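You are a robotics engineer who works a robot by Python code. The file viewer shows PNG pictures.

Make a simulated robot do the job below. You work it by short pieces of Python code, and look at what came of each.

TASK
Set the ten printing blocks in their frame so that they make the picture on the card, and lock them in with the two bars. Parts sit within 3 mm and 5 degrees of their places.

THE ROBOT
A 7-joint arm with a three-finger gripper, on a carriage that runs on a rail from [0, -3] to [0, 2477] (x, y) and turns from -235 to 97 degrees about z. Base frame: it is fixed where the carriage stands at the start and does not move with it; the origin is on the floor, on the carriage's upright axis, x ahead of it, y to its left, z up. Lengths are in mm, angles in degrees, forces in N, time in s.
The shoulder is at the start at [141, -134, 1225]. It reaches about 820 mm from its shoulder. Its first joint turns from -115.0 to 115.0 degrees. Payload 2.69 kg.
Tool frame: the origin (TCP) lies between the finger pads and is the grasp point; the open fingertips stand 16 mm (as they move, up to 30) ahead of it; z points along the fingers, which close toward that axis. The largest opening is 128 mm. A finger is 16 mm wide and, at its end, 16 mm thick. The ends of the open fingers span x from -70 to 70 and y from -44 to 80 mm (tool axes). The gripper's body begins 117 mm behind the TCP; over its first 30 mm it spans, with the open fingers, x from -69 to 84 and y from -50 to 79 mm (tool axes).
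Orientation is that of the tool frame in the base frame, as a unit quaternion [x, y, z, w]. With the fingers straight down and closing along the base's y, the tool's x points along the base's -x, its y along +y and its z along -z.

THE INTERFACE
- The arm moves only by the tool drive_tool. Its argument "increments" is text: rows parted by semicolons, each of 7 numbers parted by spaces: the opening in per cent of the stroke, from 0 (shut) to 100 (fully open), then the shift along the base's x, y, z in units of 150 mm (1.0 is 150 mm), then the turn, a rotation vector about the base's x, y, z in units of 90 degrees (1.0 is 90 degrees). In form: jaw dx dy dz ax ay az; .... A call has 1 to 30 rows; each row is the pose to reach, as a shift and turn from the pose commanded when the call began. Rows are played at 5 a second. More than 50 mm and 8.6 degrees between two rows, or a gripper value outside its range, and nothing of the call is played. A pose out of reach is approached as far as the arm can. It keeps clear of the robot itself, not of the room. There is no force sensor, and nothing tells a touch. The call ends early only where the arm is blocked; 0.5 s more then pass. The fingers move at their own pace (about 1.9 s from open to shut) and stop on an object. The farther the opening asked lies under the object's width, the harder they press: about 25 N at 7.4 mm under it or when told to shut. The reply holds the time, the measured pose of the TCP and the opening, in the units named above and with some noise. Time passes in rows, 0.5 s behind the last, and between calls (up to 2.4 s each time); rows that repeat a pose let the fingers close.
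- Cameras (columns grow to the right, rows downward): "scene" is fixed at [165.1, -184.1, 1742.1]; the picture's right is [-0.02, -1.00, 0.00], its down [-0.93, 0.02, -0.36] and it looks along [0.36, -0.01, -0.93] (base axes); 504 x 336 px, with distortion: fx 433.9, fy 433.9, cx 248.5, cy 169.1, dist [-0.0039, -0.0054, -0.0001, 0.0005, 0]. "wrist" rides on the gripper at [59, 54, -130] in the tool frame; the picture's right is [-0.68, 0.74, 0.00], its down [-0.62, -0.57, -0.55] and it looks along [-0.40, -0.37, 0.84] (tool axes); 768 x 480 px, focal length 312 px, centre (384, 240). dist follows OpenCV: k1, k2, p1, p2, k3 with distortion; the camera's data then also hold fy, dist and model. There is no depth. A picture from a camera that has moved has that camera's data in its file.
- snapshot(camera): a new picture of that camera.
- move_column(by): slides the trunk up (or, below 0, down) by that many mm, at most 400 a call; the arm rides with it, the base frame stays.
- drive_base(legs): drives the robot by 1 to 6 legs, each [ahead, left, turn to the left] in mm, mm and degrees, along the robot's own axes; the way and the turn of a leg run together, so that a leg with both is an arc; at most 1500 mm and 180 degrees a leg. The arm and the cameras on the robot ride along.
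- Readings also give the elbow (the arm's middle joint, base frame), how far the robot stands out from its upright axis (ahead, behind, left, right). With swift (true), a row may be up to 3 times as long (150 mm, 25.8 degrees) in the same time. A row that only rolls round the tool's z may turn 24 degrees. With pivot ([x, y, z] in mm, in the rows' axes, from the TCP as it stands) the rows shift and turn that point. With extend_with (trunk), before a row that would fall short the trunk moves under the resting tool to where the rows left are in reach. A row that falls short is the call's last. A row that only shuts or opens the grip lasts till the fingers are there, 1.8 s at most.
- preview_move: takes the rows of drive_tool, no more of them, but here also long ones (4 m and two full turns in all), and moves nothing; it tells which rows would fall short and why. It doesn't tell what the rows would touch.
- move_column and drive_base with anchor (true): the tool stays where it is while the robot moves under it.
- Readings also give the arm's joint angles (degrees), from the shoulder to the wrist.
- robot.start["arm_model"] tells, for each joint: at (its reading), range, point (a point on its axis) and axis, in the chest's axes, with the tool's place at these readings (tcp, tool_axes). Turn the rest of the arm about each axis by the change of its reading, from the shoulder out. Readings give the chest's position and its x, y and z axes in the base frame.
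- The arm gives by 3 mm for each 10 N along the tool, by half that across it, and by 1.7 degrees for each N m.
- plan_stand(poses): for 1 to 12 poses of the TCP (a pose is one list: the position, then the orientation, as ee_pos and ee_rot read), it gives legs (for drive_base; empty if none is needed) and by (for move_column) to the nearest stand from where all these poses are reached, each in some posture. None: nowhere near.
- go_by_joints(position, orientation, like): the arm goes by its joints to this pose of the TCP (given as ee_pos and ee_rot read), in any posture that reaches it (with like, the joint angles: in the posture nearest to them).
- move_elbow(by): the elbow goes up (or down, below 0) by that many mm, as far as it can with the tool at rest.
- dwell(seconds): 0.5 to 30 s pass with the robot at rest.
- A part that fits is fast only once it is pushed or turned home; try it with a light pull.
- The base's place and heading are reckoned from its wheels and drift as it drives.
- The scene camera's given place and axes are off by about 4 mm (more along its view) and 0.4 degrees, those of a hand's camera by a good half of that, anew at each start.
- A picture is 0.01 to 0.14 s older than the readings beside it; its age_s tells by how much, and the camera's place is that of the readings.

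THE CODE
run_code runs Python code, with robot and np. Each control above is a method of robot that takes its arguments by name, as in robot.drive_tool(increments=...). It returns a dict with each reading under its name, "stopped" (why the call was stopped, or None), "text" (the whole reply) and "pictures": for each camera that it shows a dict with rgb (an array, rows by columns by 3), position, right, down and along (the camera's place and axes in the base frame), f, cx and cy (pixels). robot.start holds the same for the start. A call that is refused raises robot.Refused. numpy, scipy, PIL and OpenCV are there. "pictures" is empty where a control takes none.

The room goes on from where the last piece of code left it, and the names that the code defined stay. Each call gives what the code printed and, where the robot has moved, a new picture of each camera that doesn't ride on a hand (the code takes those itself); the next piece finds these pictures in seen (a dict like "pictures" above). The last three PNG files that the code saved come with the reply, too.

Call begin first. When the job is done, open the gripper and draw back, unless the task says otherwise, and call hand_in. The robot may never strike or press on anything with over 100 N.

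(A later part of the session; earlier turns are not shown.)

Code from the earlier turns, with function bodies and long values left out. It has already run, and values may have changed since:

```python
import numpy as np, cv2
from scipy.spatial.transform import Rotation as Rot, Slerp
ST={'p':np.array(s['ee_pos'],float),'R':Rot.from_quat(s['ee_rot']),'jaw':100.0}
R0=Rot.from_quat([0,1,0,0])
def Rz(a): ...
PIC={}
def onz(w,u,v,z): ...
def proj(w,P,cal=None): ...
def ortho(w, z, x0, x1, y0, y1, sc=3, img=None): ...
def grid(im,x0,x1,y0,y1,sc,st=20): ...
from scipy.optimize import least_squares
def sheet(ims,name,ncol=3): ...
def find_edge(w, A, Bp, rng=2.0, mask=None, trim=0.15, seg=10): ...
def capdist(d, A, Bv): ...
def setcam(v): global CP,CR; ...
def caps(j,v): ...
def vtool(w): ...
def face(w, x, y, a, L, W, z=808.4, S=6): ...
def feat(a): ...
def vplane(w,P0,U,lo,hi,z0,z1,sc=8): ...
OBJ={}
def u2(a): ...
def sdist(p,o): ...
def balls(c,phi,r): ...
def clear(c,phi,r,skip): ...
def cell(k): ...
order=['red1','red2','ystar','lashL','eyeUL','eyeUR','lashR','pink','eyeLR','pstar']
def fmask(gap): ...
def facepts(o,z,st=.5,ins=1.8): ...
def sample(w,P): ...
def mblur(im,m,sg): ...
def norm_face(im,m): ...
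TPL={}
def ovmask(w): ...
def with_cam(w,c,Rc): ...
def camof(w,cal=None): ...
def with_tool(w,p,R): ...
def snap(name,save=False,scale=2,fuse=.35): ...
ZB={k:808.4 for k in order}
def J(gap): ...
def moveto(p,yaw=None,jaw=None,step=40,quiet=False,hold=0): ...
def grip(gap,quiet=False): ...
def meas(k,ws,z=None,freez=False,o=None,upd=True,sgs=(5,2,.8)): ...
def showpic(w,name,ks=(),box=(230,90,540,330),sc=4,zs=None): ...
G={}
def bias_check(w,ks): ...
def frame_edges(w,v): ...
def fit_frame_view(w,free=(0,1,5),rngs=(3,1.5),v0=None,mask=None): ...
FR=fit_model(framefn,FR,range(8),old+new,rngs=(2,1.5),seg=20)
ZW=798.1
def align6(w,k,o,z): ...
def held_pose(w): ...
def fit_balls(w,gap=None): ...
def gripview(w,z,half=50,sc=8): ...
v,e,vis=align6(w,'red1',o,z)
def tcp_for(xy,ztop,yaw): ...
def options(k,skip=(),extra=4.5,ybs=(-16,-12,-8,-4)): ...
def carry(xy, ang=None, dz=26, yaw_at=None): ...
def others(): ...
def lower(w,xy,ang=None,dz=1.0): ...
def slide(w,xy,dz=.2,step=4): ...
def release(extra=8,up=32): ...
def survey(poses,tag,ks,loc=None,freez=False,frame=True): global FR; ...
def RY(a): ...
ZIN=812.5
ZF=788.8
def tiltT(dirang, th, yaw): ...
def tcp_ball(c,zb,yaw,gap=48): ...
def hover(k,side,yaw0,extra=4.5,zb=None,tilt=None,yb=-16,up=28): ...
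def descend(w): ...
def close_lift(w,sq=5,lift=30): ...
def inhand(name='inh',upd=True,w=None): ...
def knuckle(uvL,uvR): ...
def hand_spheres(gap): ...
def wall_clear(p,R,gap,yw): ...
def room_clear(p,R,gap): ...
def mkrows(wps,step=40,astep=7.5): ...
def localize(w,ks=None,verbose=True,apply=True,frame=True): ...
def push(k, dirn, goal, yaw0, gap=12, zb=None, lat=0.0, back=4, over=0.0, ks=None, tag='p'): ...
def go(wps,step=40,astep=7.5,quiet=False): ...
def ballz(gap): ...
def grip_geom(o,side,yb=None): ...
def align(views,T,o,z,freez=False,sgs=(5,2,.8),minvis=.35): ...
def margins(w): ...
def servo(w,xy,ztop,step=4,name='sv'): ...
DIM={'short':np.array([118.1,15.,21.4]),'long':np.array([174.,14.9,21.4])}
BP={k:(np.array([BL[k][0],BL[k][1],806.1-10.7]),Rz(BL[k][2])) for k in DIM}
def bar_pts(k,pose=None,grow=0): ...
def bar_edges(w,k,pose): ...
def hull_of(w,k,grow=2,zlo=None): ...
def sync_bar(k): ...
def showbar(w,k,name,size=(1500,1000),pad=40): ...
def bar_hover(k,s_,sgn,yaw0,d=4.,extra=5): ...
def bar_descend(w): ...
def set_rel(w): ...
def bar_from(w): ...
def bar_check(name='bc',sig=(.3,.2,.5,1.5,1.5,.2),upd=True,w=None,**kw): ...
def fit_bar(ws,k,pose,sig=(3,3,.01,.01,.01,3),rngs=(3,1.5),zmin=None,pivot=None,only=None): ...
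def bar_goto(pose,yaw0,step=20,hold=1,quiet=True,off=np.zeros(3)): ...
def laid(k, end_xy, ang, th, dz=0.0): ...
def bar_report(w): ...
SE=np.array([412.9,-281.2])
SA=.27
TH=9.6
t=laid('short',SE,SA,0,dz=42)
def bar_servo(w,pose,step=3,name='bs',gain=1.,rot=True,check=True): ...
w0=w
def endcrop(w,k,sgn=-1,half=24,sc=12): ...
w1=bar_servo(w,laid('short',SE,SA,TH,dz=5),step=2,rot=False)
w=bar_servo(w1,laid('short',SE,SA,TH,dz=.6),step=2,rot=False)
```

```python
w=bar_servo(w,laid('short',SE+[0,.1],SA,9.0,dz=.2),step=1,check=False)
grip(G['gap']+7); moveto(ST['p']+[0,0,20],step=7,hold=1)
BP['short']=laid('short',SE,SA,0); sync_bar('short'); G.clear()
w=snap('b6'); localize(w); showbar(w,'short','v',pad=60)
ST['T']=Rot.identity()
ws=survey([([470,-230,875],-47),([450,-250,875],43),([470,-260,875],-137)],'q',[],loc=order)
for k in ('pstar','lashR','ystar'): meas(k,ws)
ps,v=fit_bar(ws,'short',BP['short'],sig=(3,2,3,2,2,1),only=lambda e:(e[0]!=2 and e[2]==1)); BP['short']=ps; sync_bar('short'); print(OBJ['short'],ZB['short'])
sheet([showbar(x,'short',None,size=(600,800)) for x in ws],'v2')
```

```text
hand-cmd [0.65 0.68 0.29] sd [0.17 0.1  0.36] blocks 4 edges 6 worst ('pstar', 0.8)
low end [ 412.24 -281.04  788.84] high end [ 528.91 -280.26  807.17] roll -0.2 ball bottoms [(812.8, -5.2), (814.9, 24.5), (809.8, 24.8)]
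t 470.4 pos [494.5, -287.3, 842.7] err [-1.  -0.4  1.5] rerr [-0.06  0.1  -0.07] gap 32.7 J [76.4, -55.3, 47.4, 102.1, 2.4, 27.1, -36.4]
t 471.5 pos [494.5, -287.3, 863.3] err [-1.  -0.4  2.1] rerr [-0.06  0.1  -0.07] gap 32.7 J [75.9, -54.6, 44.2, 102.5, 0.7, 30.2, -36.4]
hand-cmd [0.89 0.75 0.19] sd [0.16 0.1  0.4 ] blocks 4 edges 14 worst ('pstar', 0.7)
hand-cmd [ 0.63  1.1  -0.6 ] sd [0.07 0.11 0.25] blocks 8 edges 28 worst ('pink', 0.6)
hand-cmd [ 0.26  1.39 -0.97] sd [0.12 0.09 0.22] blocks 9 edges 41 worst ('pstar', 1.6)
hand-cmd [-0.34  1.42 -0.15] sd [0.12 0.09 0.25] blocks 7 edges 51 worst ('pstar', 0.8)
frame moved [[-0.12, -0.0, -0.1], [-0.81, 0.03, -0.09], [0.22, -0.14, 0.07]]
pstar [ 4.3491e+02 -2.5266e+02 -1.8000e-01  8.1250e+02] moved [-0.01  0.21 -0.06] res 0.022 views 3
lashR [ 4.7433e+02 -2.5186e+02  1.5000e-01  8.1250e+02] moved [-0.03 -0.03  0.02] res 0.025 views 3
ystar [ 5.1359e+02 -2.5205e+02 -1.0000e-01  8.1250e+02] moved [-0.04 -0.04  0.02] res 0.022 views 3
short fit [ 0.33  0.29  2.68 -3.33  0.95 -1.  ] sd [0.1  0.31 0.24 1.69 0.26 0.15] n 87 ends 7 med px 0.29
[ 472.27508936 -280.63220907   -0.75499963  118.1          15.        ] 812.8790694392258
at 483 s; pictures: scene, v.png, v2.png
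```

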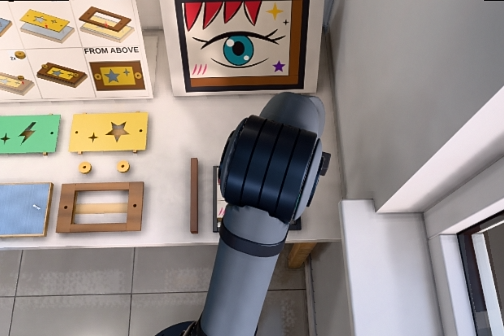

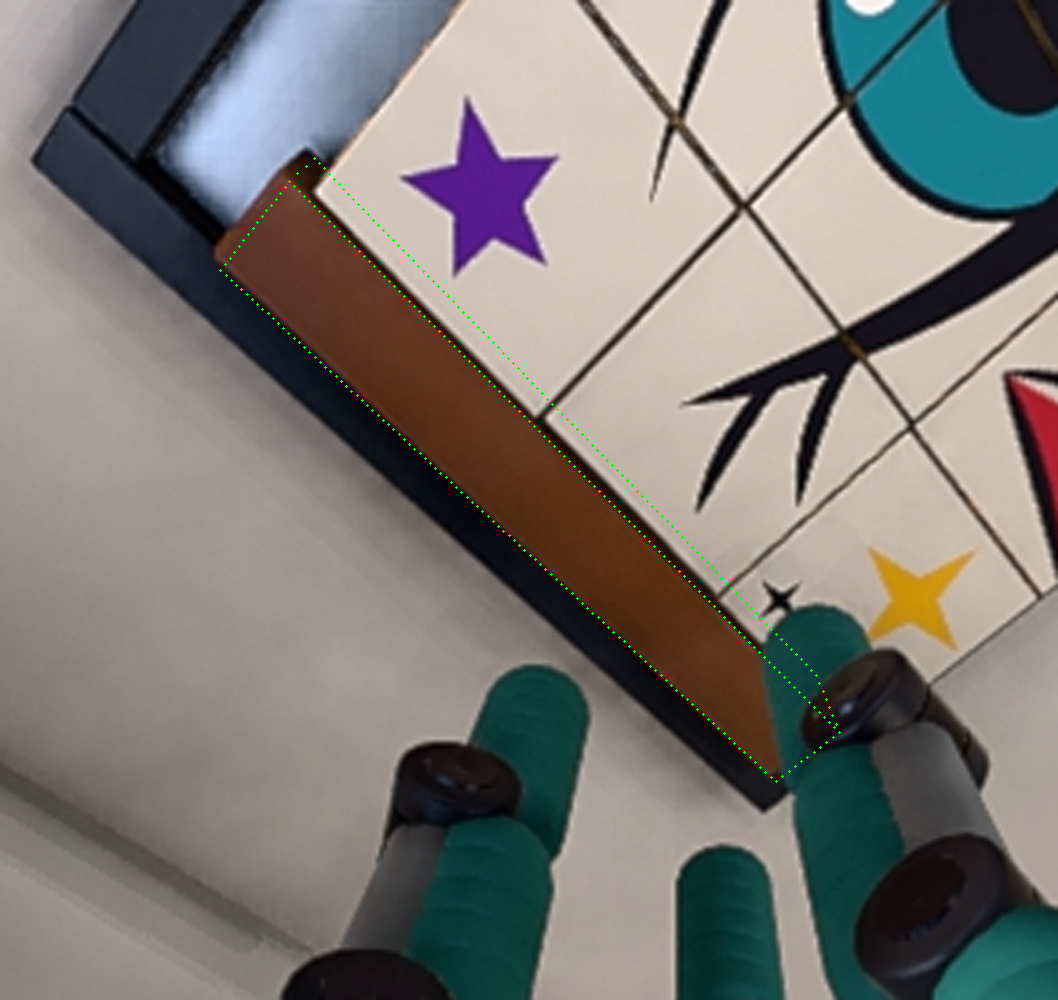

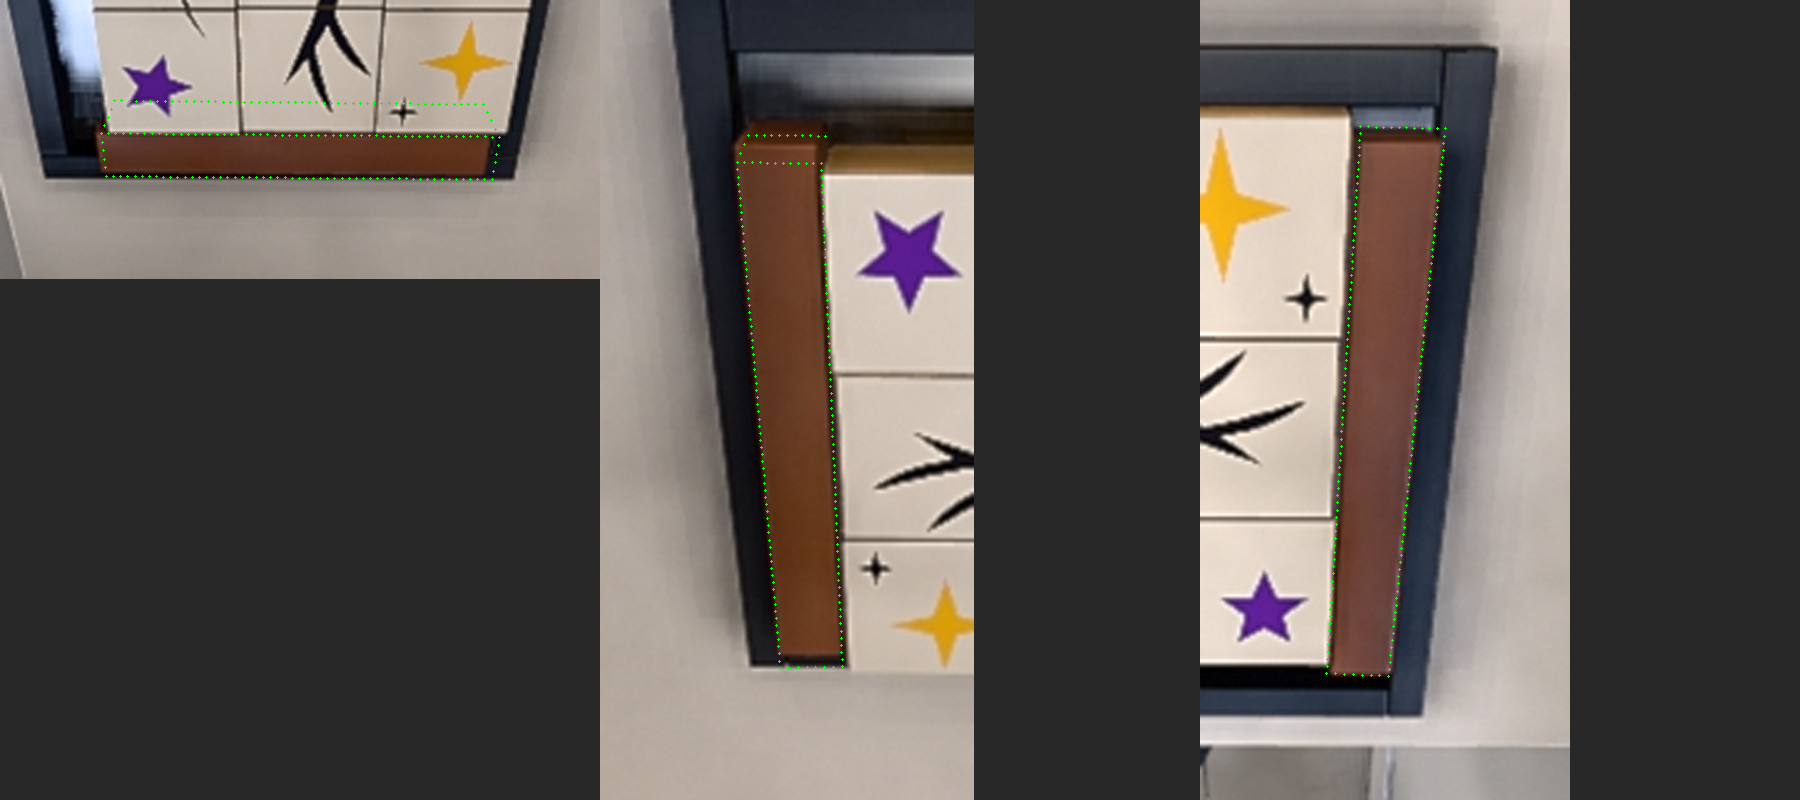

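```python
BP['short']=laid('short',SE+[-2.3,0],SA,0)
sel=lambda e:(e[0]==0 and e[1]==-1 and e[2]==1) or (e[0]==1 and e[2]==1)
ps,v=fit_bar(ws+[w],'short',BP['short'],sig=(3,2,3,.5,2,1),only=sel); BP['short']=ps; sync_bar('short'); print(OBJ['short'],ZB['short'])
Bs=(385,550,-305,-255)
sheet([grid(ortho(x,810.2,*Bs,7),*Bs,7,10) for x in ws+[w]],'v',4)
```

```text
short fit [ 0.62  0.47  1.33 -0.08 -0.96 -0.41] sd [0.1  0.14 0.38 0.5  0.36 0.16] n 86 ends 15 med px 0.14
[ 4.70270617e+02 -2.80452136e+02 -1.43297338e-01  1.18100000e+02
  1.50000000e+01] 811.5342456177896
at 483 s; pictures: v.png
```

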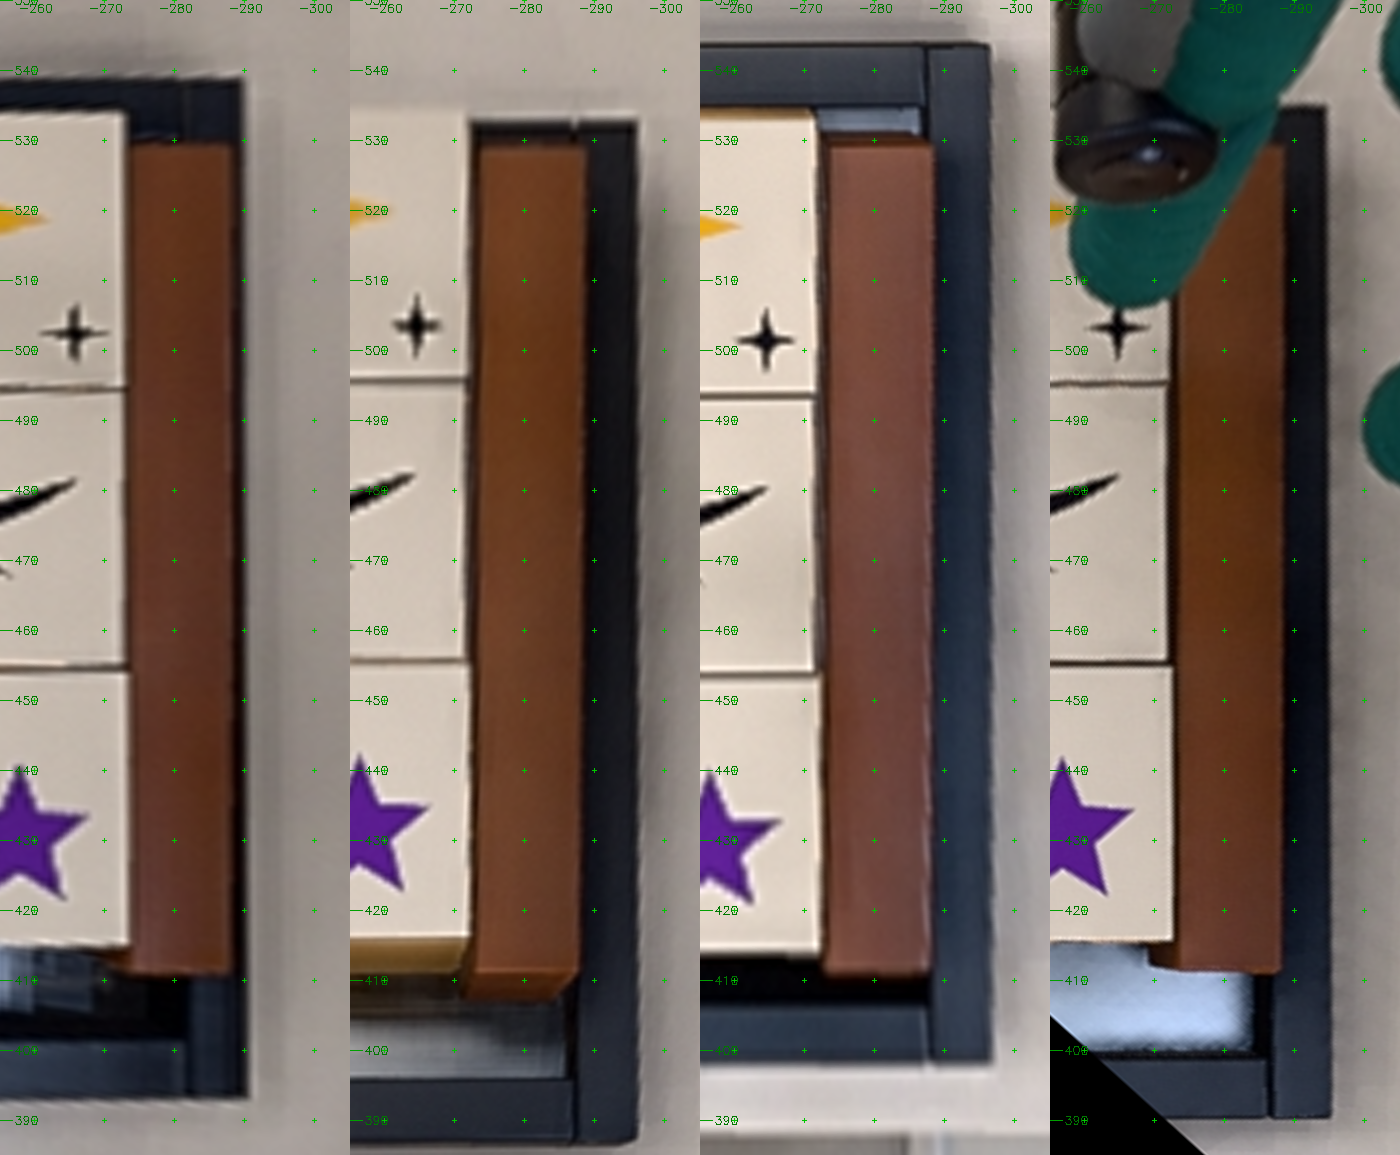

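```python
BP['short']=(np.array([470.25,-280.6,ZF+10.7]),Rz(0)); sync_bar('short')
def tip_tcp(ball,dirn,yaw,gap=2.3): return tcp_ball(np.array(ball[:2])-u2(dirn)*(gap/2+8),ball[2],yaw,gap)
b0=np.array([411.2-8-3.5,-281,807.2])
moveto([*tip_tcp(b0,0,-90)[:2],870],-90,0,quiet=True,hold=4); moveto(tip_tcp(b0,0,-90)+[0,0,16],step=10,hold=2)
w=snap('s1'); e=localize(w)
moveto(tip_tcp(b0,0,-90)-e,step=4,hold=1); w=snap('s2'); e=localize(w)
moveto(tip_tcp(b0+[3.5+2.5,0,0],0,-90)-e,step=1.5,hold=1); w=snap('s3'); e=localize(w)
BP['short']=(BP['short'][0]+[2.5,0,0],Rz(0)); BP['short'],v=fit_bar([w],'short',BP['short'],sig=(3,.5,.01,.01,.01,.3),only=sel); sync_bar('short'); print(OBJ['short'])
showbar(w,'short','v',pad=50)
```

```text
Traceback (most recent call last):
  File "code78", line 5, in <module>
    moveto([*tip_tcp(b0,0,-90)[:2],870],-90,0,quiet=True,hold=4); moveto(tip_tcp(b0,0,-90)+[0,0,16],step=10,hold=2)
    ~~~~~~^^^^^^^^^^^^^^^^^^^^^^^^^^^^^^^^^^^^^^^^^^^^^^^^^^^^^^
  File "code22", line 15, in moveto
    r=go(wps+[wps[-1]]*hold,step=step,quiet=quiet); ST['yaw']=yaw; return r
  File "code54", line 3, in go
    rows=mkrows(wps,step,astep); r=None
  File "code50", line 12, in mkrows
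    if worst[0]<6: raise RuntimeError('too close to the room: %s'%(worst,))
                   ^^^^^^^^^^^^^^^^^^^^^^^^^^^^^^^^^^^^^^^^^^^^^^^^^^^^^^^^
RuntimeError: too close to the room: (-4.1, 'mid-sill')
at 483 s; pictures: none, as the robot has not moved
```

```python
grip(0)
moveto([*tip_tcp(b0,0,-90)[:2],865],-90,0,quiet=True,hold=1); moveto(tip_tcp(b0,0,-90)+[0,0,16],step=10,hold=2)
w=snap('s1'); e=localize(w)
moveto(tip_tcp(b0,0,-90)-e,step=4,hold=1); w=snap('s2'); e=localize(w)
moveto(tip_tcp(b0+[3.5+2.5,0,0],0,-90)-e,step=1.5,hold=1); w=snap('s3'); e=localize(w)
BP['short']=(BP['short'][0]+[2.5,0,0],Rz(0)); BP['short'],v=fit_bar([w],'short',BP['short'],sig=(3,.5,.01,.01,.01,.3),only=sel); sync_bar('short'); print(OBJ['short'])
showbar(w,'short','v',pad=50)
```

```text
t 485.8 pos [470.4, -260.2, 875.9] err [ 0.4 -0.2  0.9] rerr [ 0.11  0.04 -0.18] gap 2.3 J [63.0, -43.4, 38.7, 109.4, -9.4, 37.2, 107.9]
t 488.9 pos [388.6, -280.1, 842.0] err [-1.9  0.9  0.5] rerr [ 0.16  0.16 -0.  ] gap 2.3 J [76.1, -52.3, 39.5, 121.1, -5.6, 22.8, 60.2]
hand-cmd [-0.05  0.93  0.49] sd [0.11 0.13 0.43] blocks 3 edges 32 worst ('lashR', 0.3)
t 490.9 pos [390.1, -282.4, 826.7] err [-0.5 -0.5  1.7] rerr [ 0.24  0.08 -0.  ] gap 2.3 J [76.2, -52.1, 42.5, 120.5, -4.8, 19.9, 60.6]
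hand-cmd [0.43 0.5  1.02] sd [0.11 0.13 0.45] blocks 3 edges 15 worst ('eyeLR', 0.5)
t 492.0 pos [395.3, -282.3, 825.4] err [-0.8 -0.8  0.9] rerr [ 0.16  0.16 -0.  ] gap 2.3 J [75.5, -51.8, 42.9, 119.6, -5.0, 20.4, 61.0]
hand-cmd [0.19 0.92 0.84] sd [0.11 0.13 0.39] blocks 3 edges 33 worst ('eyeLR', 0.4)
short fit [ 0.4   0.1  -0.   -0.   -0.   -0.27] sd [0.12 0.12 0.01 0.01 0.01 0.19] n 35 ends 1 med px 0.12
[ 4.73148625e+02 -2.80499477e+02 -2.74181188e-01  1.18100000e+02
  1.50000000e+01]
at 492 s; pictures: scene, v.png
```

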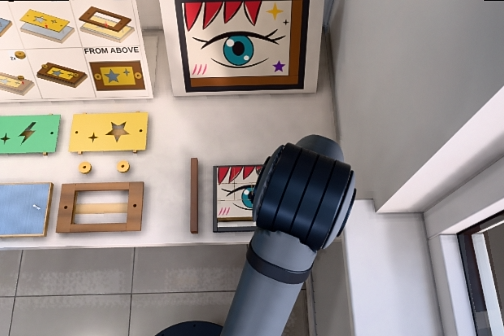

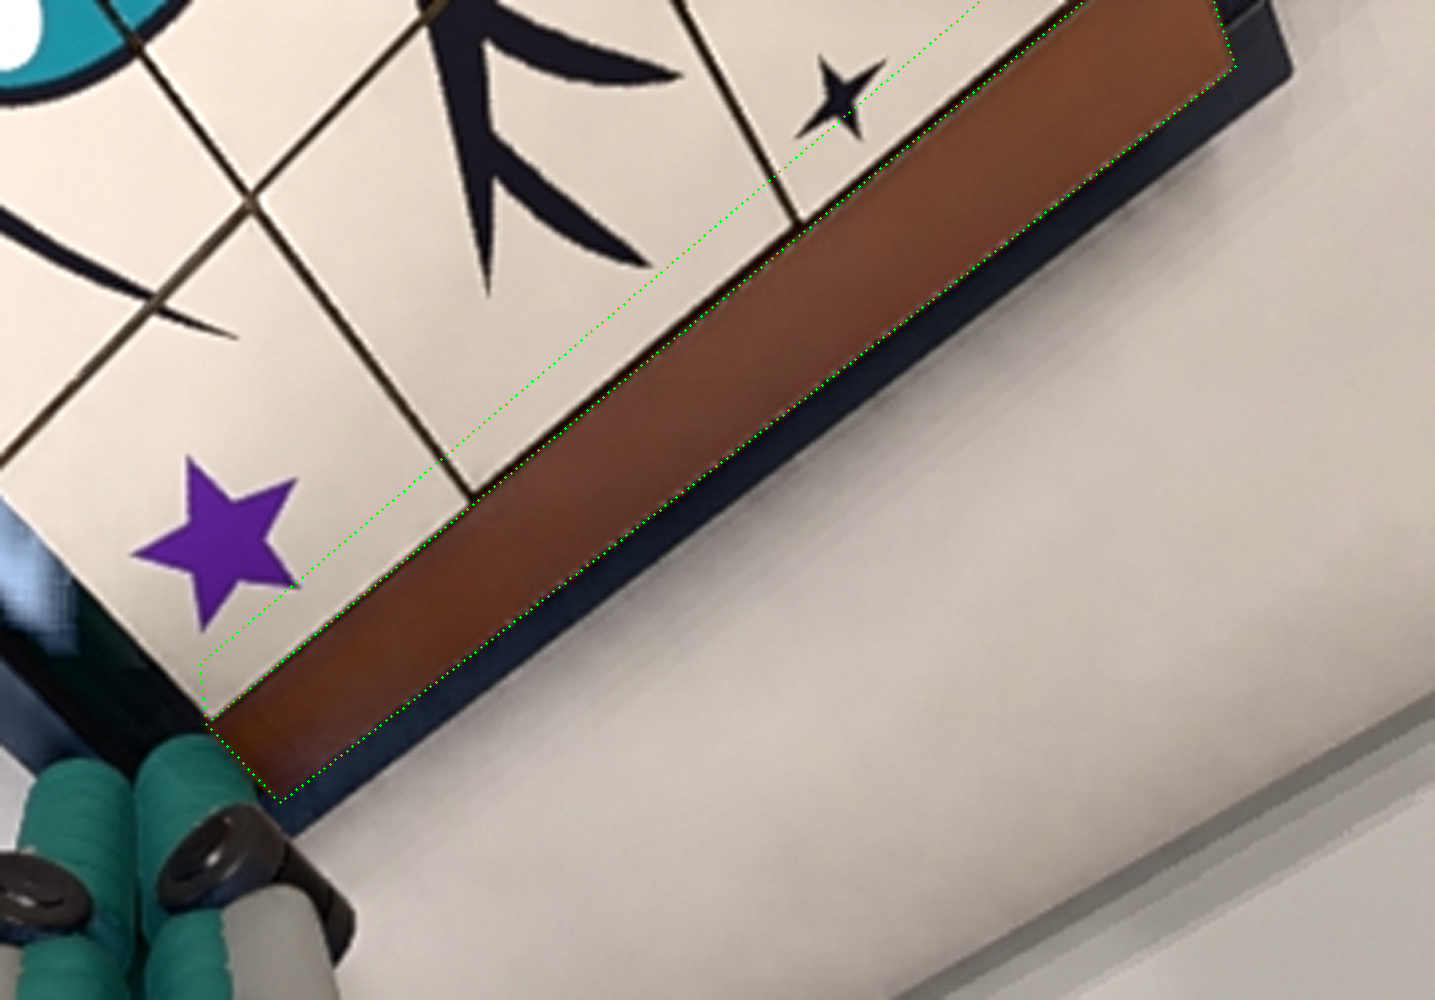

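```python
moveto(ST['p']+[1.25,0,0],step=.7,hold=1); moveto(ST['p']+[-3,0,0],step=1.5,quiet=True); moveto(ST['p']+[0,0,30],step=10,quiet=True)
moveto([450,-230,875],quiet=True)
BP['short']=(BP['short'][0]+[1.2,0,0],BP['short'][1]); sync_bar('short')
ws=survey([([460,-230,875],-47),([440,-230,875],43),([430,-200,875],-137)],'r',['pstar','pink','eyeLR'],loc=order)
BP['short'],v=fit_bar(ws,'short',BP['short'],sig=(3,1,.01,.01,.01,.5),only=sel); sync_bar('short'); print(OBJ['short'])
Bs=(380,430,-305,-98)
sheet([grid(ortho(ws[1],ZW,*Bs,8),*Bs,8,10),grid(ortho(ws[1],ZIN,*Bs,8),*Bs,8,10),grid(ortho(ws[2],ZW,*Bs,8),*Bs,8,10)],'v',1)
F2=[fit_frame_view(x,free=(0,1,2,6,7)) for x in ws]; print(np.round(F2,2))
```

```text
t 492.7 pos [397.5, -281.5, 824.5] err [ 0.1 -0.  -0. ] rerr [ 0.24  0.08 -0.  ] gap 2.3 J [75.4, -51.7, 43.0, 119.4, -5.0, 20.6, 60.9]
hand-cmd [-0.52  0.45  0.43] sd [0.07 0.11 0.26] blocks 8 edges 15 worst ('eyeLR', 0.4)
hand-cmd [ 0.71  0.6  -0.31] sd [0.13 0.08 0.23] blocks 10 edges 31 worst ('pstar', 0.8)
hand-cmd [-0.81  0.72 -0.18] sd [0.08 0.07 0.22] blocks 10 edges 25 worst ('eyeUR', 0.4)
pstar [ 4.3496e+02 -2.5267e+02 -7.0000e-02  8.1250e+02] moved [ 0.06 -0.01  0.1 ] res 0.022 views 3
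pink [ 4.3444e+02 -1.5335e+02  3.0000e-01  8.1250e+02] moved [ 0.07  0.04 -0.08] res 0.025 views 3
eyeLR [ 4.3510e+02 -2.1299e+02  4.0000e-01  8.1250e+02] moved [ 0.02 -0.03 -0.06] res 0.023 views 3
frame moved [[-0.01, -0.0, -0.08], [0.45, 0.08, 0.1], [0.07, 0.06, -0.12]]
short fit [-0.11  0.05  0.   -0.    0.   -0.2 ] sd [0.12 0.09 0.01 0.01 0.01 0.16] n 37 ends 9 med px 0.06
[ 474.24187584 -280.44699538   -0.47849378  118.1          15.        ]
[[ 4.6544e+02 -2.0160e+02  8.0000e-02  1.5528e+02  1.9494e+02  7.9807e+02
   1.3668e+02  1.7634e+02  7.8700e+02]
 [ 4.6421e+02 -2.0154e+02  2.8000e-01  1.5528e+02  1.9494e+02  7.9807e+02
   1.3333e+02  1.7634e+02  7.8700e+02]
 [ 4.6564e+02 -2.0155e+02  5.0000e-02  1.5528e+02  1.9494e+02  7.9807e+02
   1.3716e+02  1.7634e+02  7.8700e+02]]
at 506 s; pictures: scene, v.png
```

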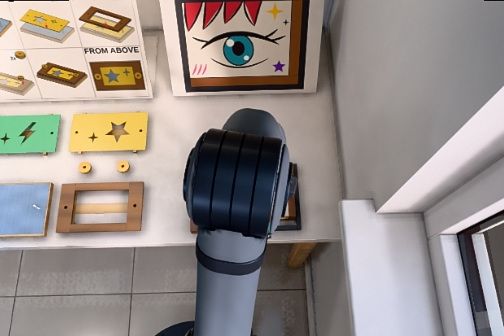

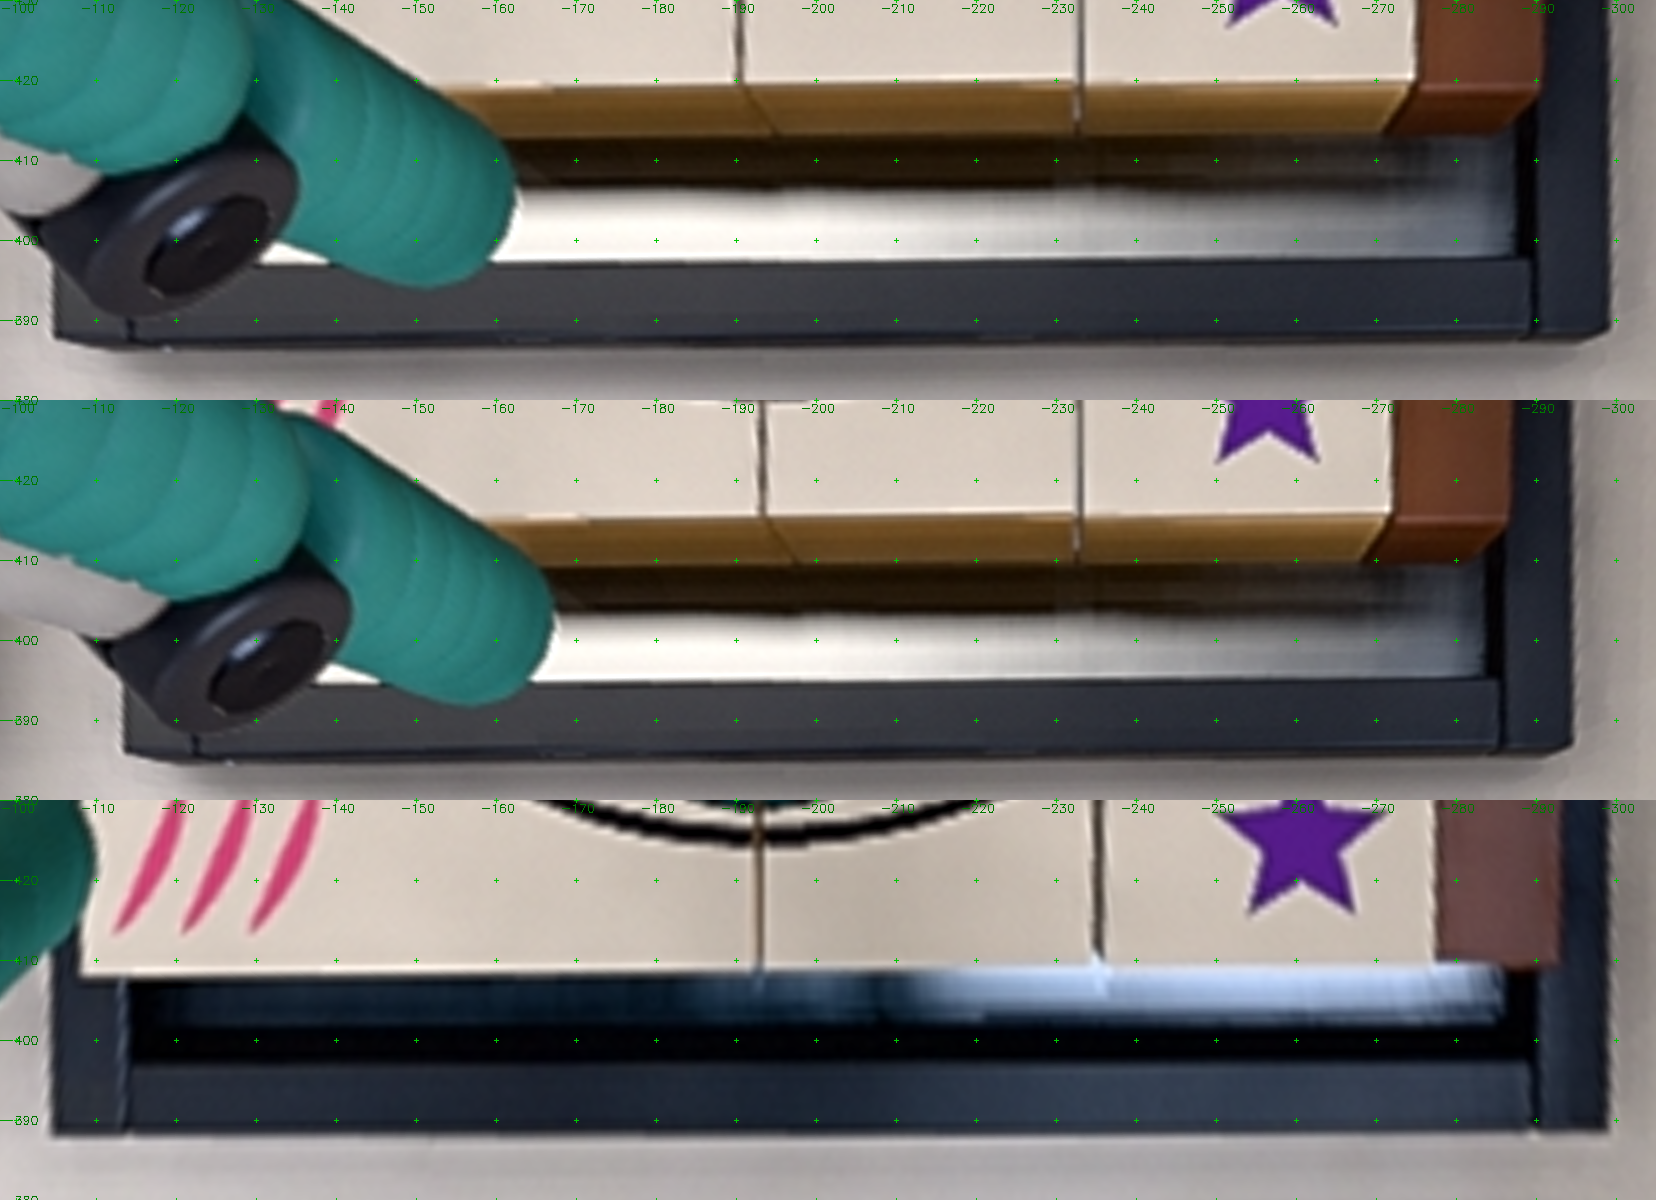

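```python
w=bar_hover('long',60,-1,-59); assert G['ok']
w=bar_descend(w); showbar(w,'long','v')
```

```text
t 509.6 pos [532.9, -56.7, 848.1] err [-0.6 -1.3  0.8] rerr [-0.14  0.21 -0.04] gap 35.0 J [50.6, -60.7, 46.0, 103.3, -9.4, 35.8, 60.0]
hand-cmd [-0.83  0.1   0.39] sd [0.35 0.52 0.46] blocks 3 edges 1 worst ('pstar', 0.4)
long fit [-0.18  0.38 -0.    0.   -0.    0.08] sd [0.22 0.1  0.01 0.01 0.01 0.1 ] n 49 ends 4 med px 0.21
clear (24.7, 'red1')
t 511.3 pos [533.2, -55.8, 822.6] err [-0.7 -0.8 -0.4] rerr [-0.14  0.21 -0.04] gap 34.9 J [50.6, -60.7, 49.9, 102.8, -8.3, 31.9, 61.2]
hand-cmd [-1.14  0.32  0.32] sd [0.39 0.56 0.44] blocks 3 edges 1 worst ('pstar', 0.5)
long fit [ 0.02  0.03 -0.    0.   -0.    0.02] sd [0.2  0.1  0.01 0.01 0.01 0.09] n 49 ends 5 med px 0.20
axis - wanted [-0.49  0.19  0.01]
at 511 s; pictures: scene, v.png
```

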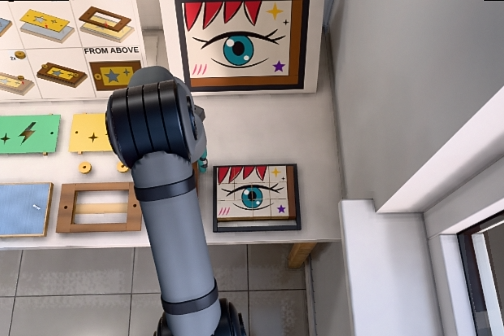

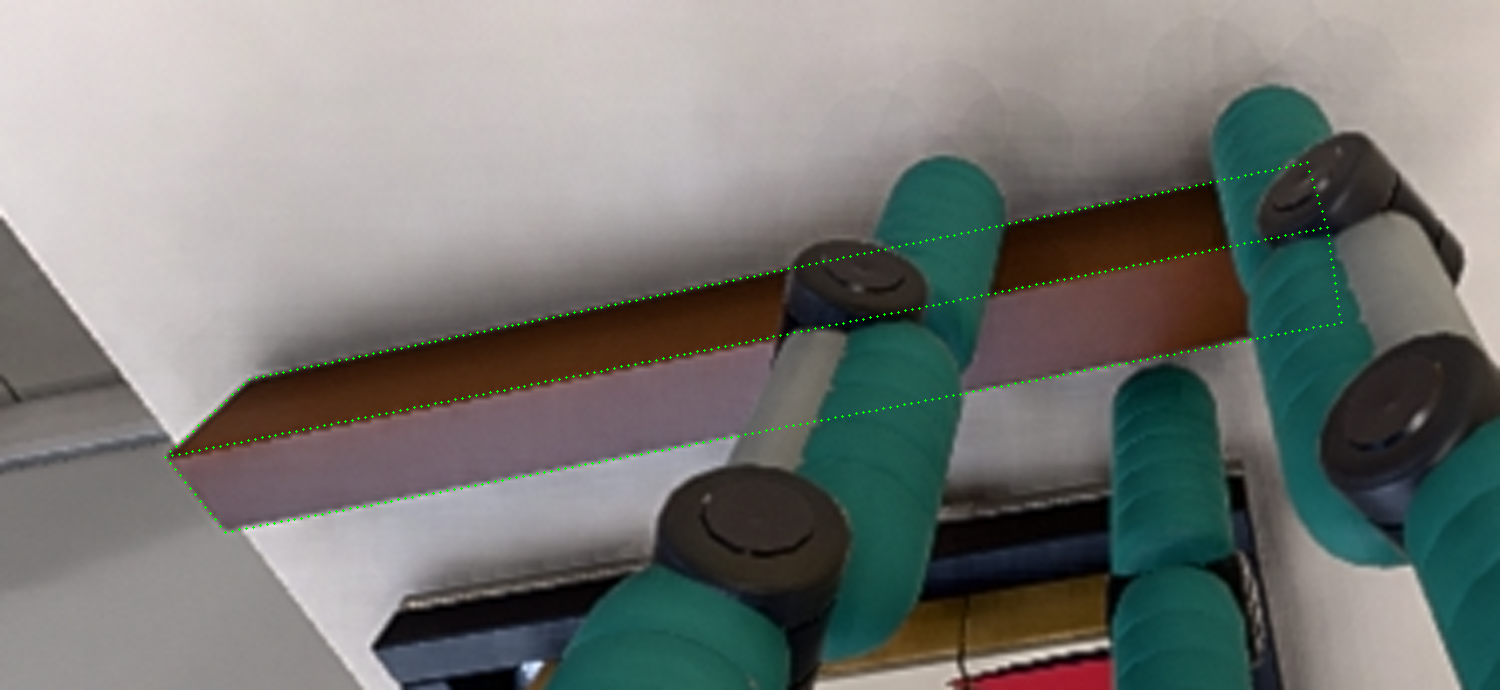

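```python
set_rel(w); grip(G['gap']-7)
w=snap('bg'); localize(w); BP['long'],v=fit_bar([w],'long',BP['long'],sig=(1,1,.01,.01,.01,1)); sync_bar('long'); set_rel(w); wg=w
p,R=vtool(w); print('bar in the tool frame',G['bp'].round(2))
moveto(ST['p']+[0,0,5],step=2.5,hold=1); w=bar_check(upd=False); wl=w
r=robot.dwell(seconds=2); ST['last']=r; w=bar_check(upd=False); showbar(w,'long','v')
sheet([endcrop(x,'long') for x in (wg,wl,w)],'v2',3)
```

```text
t 512.5 pos [533.3, -55.9, 822.4] err [-0.6 -0.9 -0.6] rerr [-0.14  0.21 -0.04] gap 24.7 J [50.6, -60.7, 49.9, 102.8, -8.4, 31.9, 61.2]
hand-cmd [-0.77  0.43  0.28] sd [0.59 1.01 0.64] blocks 1 edges 0 worst ('eyeUR', 0.2)
long fit [ 0.12  0.17 -0.    0.   -0.   -0.03] sd [0.2  0.14 0.01 0.01 0.01 0.13] n 50 ends 5 med px 0.22
bar in the tool frame [ 25.15 -54.31  28.17]
t 513.2 pos [533.7, -55.5, 827.9] err [-0.2 -0.5 -0.1] rerr [-0.14  0.21 -0.04] gap 24.7 J [50.6, -60.6, 49.2, 102.9, -8.5, 32.6, 61.0]
long fit [-0.04 -0.05  0.09  0.93 -0.04  0.03] sd [0.29 0.16 0.37 0.56 0.19 0.09] n 51 ends 5 med px 0.15
long fit [-0.03 -0.06  0.09  1.02 -0.04  0.04] sd [0.29 0.16 0.37 0.55 0.19 0.09] n 51 ends 5 med px 0.12
at 515 s; pictures: scene, v.png, v2.png
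```

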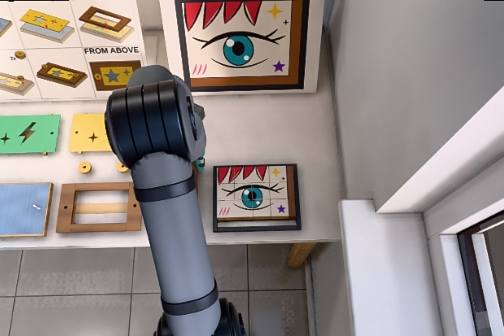

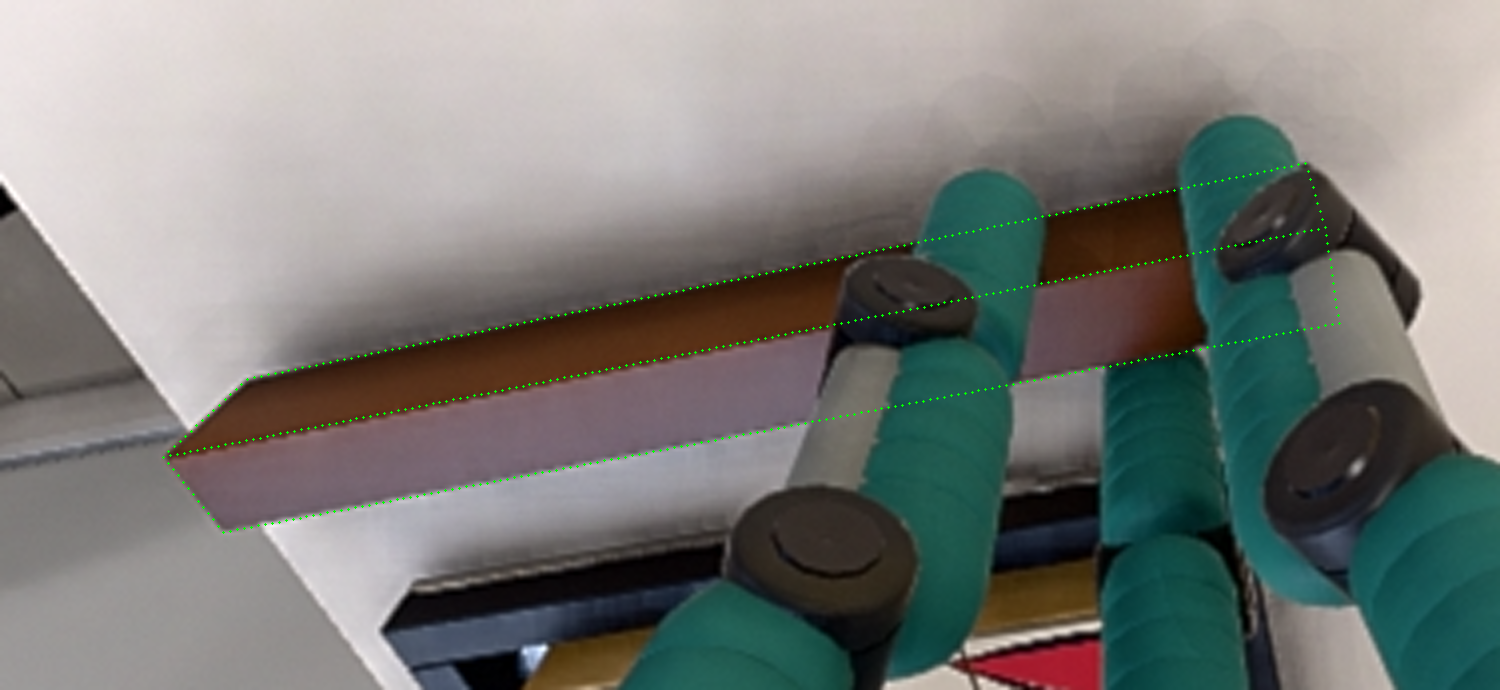

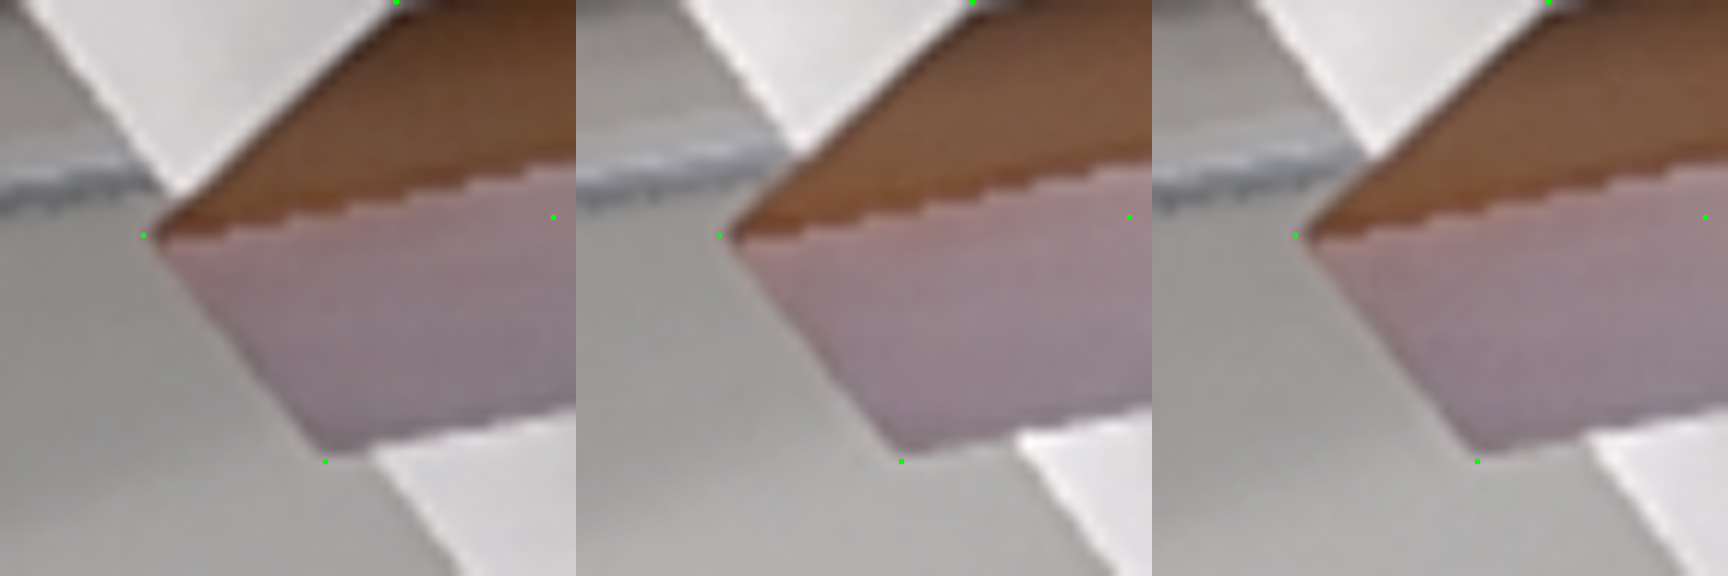

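```python
moveto(ST['p']+[0,0,42],step=10,quiet=True)
zc=bar_from(snap('t'))[0][2]
for (x,y,a) in [(475,-120,1),(475,-150,31),(465,-185,61),(440,-200,90)]:
    bar_goto((np.array([x,y,zc]),Rz(a)),ST['yaw'],step=15,hold=0)
LA=90.2; LT=6.0
def LE(g,dx=0): return np.array([406.45+dx,-289.8+g])
bar_goto(laid('long',LE(3),LA,LT,dz=28),31,step=8,quiet=False)
w=snap('l1'); BP['long']=bar_from(w); sync_bar('long'); localize(w); BP['long']=bar_from(w); bar_check(w=w,upd=False); bar_report(w); showbar(w,'long','v',pad=60)
```

```text
t 523.3 pos [399.7, -146.0, 871.6] err [-0.9 -1.1  1.1] rerr [-0.3   0.33  0.01] gap 24.7 J [73.3, -69.0, 31.9, 127.6, 8.6, 25.1, -54.7]
hand-cmd [0.12 0.57 0.19] sd [0.41 1.2  1.13] blocks 0 edges 13 worst None
long fit [-0.03  0.05 -0.17 -0.09 -0.07  0.  ] sd [0.29 0.16 0.38 0.47 0.2  0.09] n 47 ends 5 med px 0.06
low end [ 406.47 -286.47  817.62] high end [ 405.6  -113.34  834.99] roll 0.5 ball bottoms [(843.3, 24.1), (841.5, -6.4), (840.0, 24.2)]
at 523 s; pictures: scene, v.png
```

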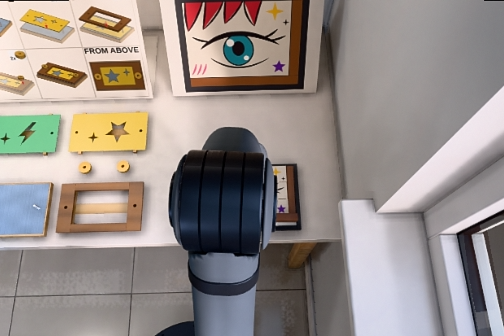

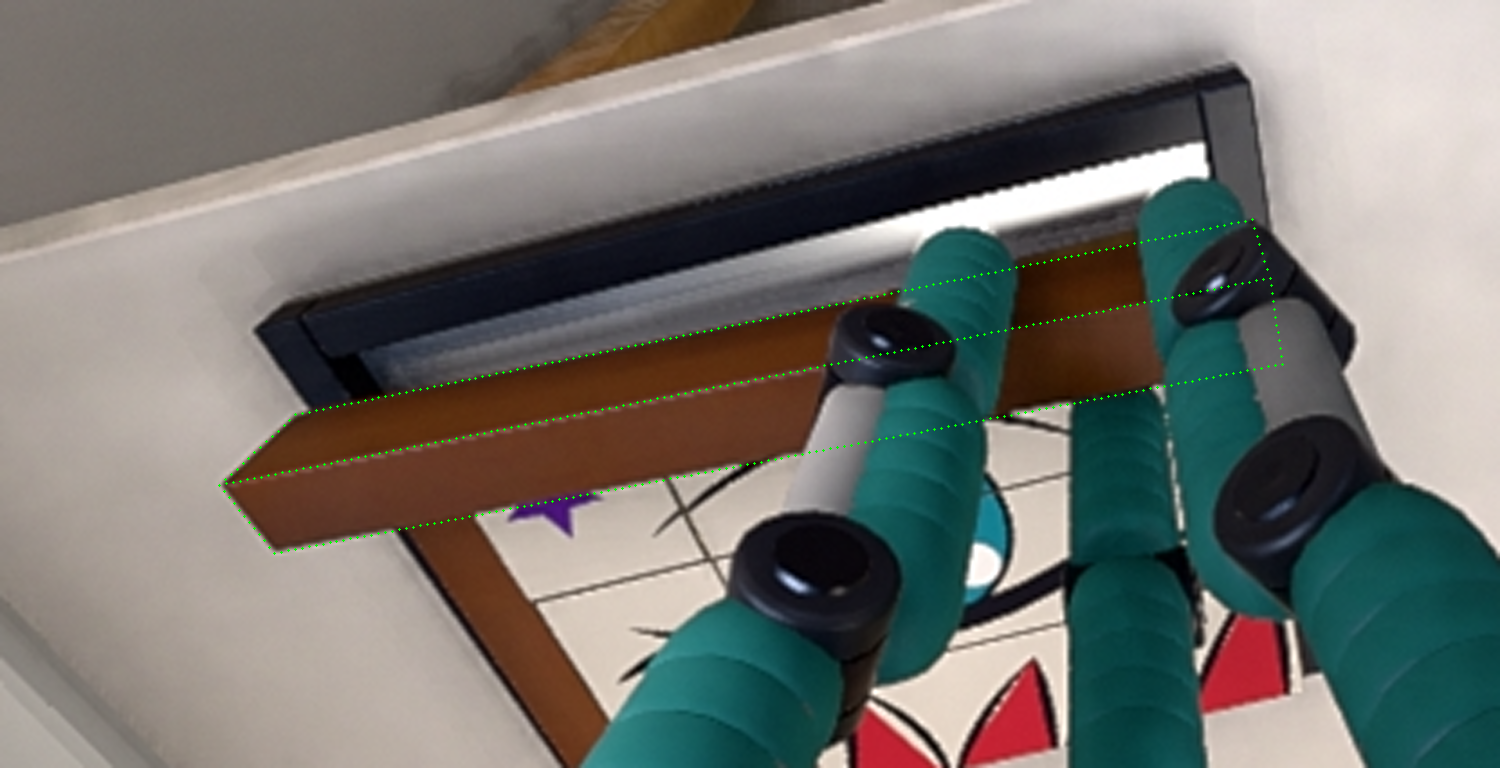

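```python
def fpt(u,v,z=ZW): return np.array([*(FR[:2]+u2(FR[2])*u+u2(FR[2]+90)*v),z])
hx,hy,ix,iy=FR[3]/2,FR[4]/2,FR[6]/2,FR[7]/2
SEGS={'nearIn_R':(fpt(-ix,-iy+12),fpt(-ix,0)),'nearIn_L':(fpt(-ix,0),fpt(-ix,iy-2)),'leftOut':(fpt(-hx+1.5,hy),fpt(-hx+30,hy)),'rightOut':(fpt(-hx+1.5,-hy),fpt(-hx+24,-hy))}
def seg_offsets(w):
    m=w['mask'].copy()
    for k in OBJ:
        hh=hull_of(w,k,1,ZW)
        if hh is not None: cv2.fillConvexPoly(m,hh,0)
    return {nm:find_edge(w,A,Bq,2.0,m,trim=0.01,seg=5) for nm,(A,Bq) in SEGS.items()}
def seg_res(w,nm,uv):
    A,Bq=SEGS[nm]; t=(Bq-A)/np.linalg.norm(Bq-A); return (onz(w,*uv,ZW)-A)@[-t[1],t[0],0]
# how these edges read in earlier, well located views from the near side
keep=(dict(BP),{k:v.copy() for k,v in OBJ.items()}); BP['long']=(np.array([473.6,-61.7,795.4]),Rz(1.1)); sync_bar('long')
SB={nm:[] for nm in SEGS}
for n in ['r1','n1','q1','m0','g0','e0','d0','car_eyeUL']:
    so=seg_offsets(PIC[n]); row={nm:round(float(np.median([seg_res(PIC[n],nm,q) for q in qs])),2) for nm,qs in so.items() if len(qs)>1}; print(n,row)
    for nm in row: SB[nm].append(row[nm])
SB={nm:float(np.median(v)) for nm,v in SB.items()}; print(SB)
BP.update(keep[0]); OBJ.update(keep[1])
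def localize2(w):
    for it in range(2):
        BP['long']=bar_from(w); sync_bar('long'); C,Rc,f=camof(w); so=seg_offsets(w); m0=w['mask']; m=m0.copy(); cv2.fillConvexPoly(m,hull_of(w,'long',3),0); w['mask']=m; pts=[]
        for k in order:
            a=align([w],TPL[k],OBJ[k],ZB[k],sgs=(2,.8),minvis=.4)
            if a is not None and a[1]<.09 and abs(a[0][2]-OBJ[k][2])<1.2: pts.append((k,proj(w,[a[0][0],a[0][1],ZIN])))
        w['mask']=m0
        if it==0: C0,Rc0=C,Rc
        def res(v):
            w2=with_cam(w,C0+v[:3],Rot.from_rotvec(v[3:]/1000).as_matrix()@Rc0); r=[]
            for nm,qs in so.items():
                if len(qs)>1: r.append((np.median([seg_res(w2,nm,q) for q in qs])-SB[nm])/.15)
            for k,uv in pts: r+=list((onz(w2,*uv,ZIN)[:2]-OBJ[k][:2])/.35)
            return np.concatenate([r,v[:3]/1.0,v[3:]/1.2])
        o=least_squares(res,np.zeros(6),loss='soft_l1'); v=o.x; w['fixed']=(C0+v[:3],Rot.from_rotvec(v[3:]/1000).as_matrix()@Rc0)
    w['err']=vtool(w)[0]-w['cmd'][0]; BP['long']=bar_from(w); sync_bar('long')
    print('hand-cmd',w['err'].round(2),'rot',v[3:].round(1),'segs',{k:len(q) for k,q in so.items()},[k for k,_ in pts],'res',o.fun[:-6].round(1))
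localize2(w); bar_report(w)
```

```text
r1 {'nearIn_R': -0.49, 'nearIn_L': -0.4, 'rightOut': -0.05}
n1 {'nearIn_R': -0.43, 'nearIn_L': -0.5, 'leftOut': -0.02, 'rightOut': 0.14}
q1 {'nearIn_R': -0.39, 'nearIn_L': -0.55, 'leftOut': -0.01, 'rightOut': 0.17}
m0 {'nearIn_R': -0.72, 'nearIn_L': -0.5, 'leftOut': -0.17, 'rightOut': -0.12}
g0 {}
e0 {}
d0 {}
car_eyeUL {'nearIn_R': -0.45, 'nearIn_L': -0.4, 'leftOut': -0.03, 'rightOut': -0.01}
{'nearIn_R': -0.45, 'nearIn_L': -0.5, 'leftOut': -0.025, 'rightOut': -0.01}
hand-cmd [0.85 0.02 0.16] rot [ 0.1 -0.2 -0.7] segs {'nearIn_R': 21, 'nearIn_L': 24, 'leftOut': 4, 'rightOut': 4} [] res [-0.8  1.1  0.1 -0. ]
low end [ 407.11 -287.02  817.58] high end [ 406.36 -113.89  834.96] roll 0.5 ball bottoms [(843.3, 23.4), (841.5, -7.1), (840.0, 23.5)]
at 523 s; pictures: none, as the robot has not moved
```

```python
import inspect
def bar_servo2(w,pose,step=3,name='bs',gain=1.,rot=True):
    k=G['k']; p,R=vtool(w)
    Rw=pose[1]*G['bR'].inv(); pw=pose[0]-Rw.apply(G['bp'])
    dR=(Rw*R.inv()).as_rotvec()*(1 if rot else 0); Rn=Rot.from_rotvec(dR)*ST['R']; pn=ST['p']+(pw-p)
    print('move',(pw-p).round(2),'turn',np.degrees(dR).round(2))
    ex=(Rn*R0.inv()).apply([1,0,0]); yaw=np.degrees(np.arctan2(ex[1],ex[0])); yaw+=360*round((ST['yaw']-yaw)/360); ST['T']=Rz(-yaw)*Rn*R0.inv()
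    moveto(pn,yaw,step=step,hold=2,quiet=True)
    w=snap(name); localize2(w); bar_report(w); print('gap',w['finger_gap']); return w
w=bar_servo2(w,laid('long',LE(3),LA,LT,dz=14+10),name='l2')
from PIL import Image
Image.fromarray(cv2.resize(w['rgb'],None,fx=2,fy=2,interpolation=cv2.INTER_CUBIC)).save('l2.png')
Image.fromarray(endcrop(w,'long')).save('l2e.png')
```

```text
move [-0.85 -0.02 -4.16] turn [ 0.27 -0.46 -0.1 ]
hand-cmd [-0.1   0.13  0.34] rot [ 0.  -0.1 -0.5] segs {'nearIn_R': 21, 'nearIn_L': 21, 'leftOut': 3, 'rightOut': 4} [] res [-0.7  0.7  0.   0. ]
low end [ 405.55 -286.43  812.31] high end [ 405.07 -113.48  831.35] roll -0.2 ball bottoms [(839.4, 24.9), (837.8, -5.6), (835.7, 25.1)]
gap 24.7
at 524 s; pictures: scene, l2.png, l2e.png
```

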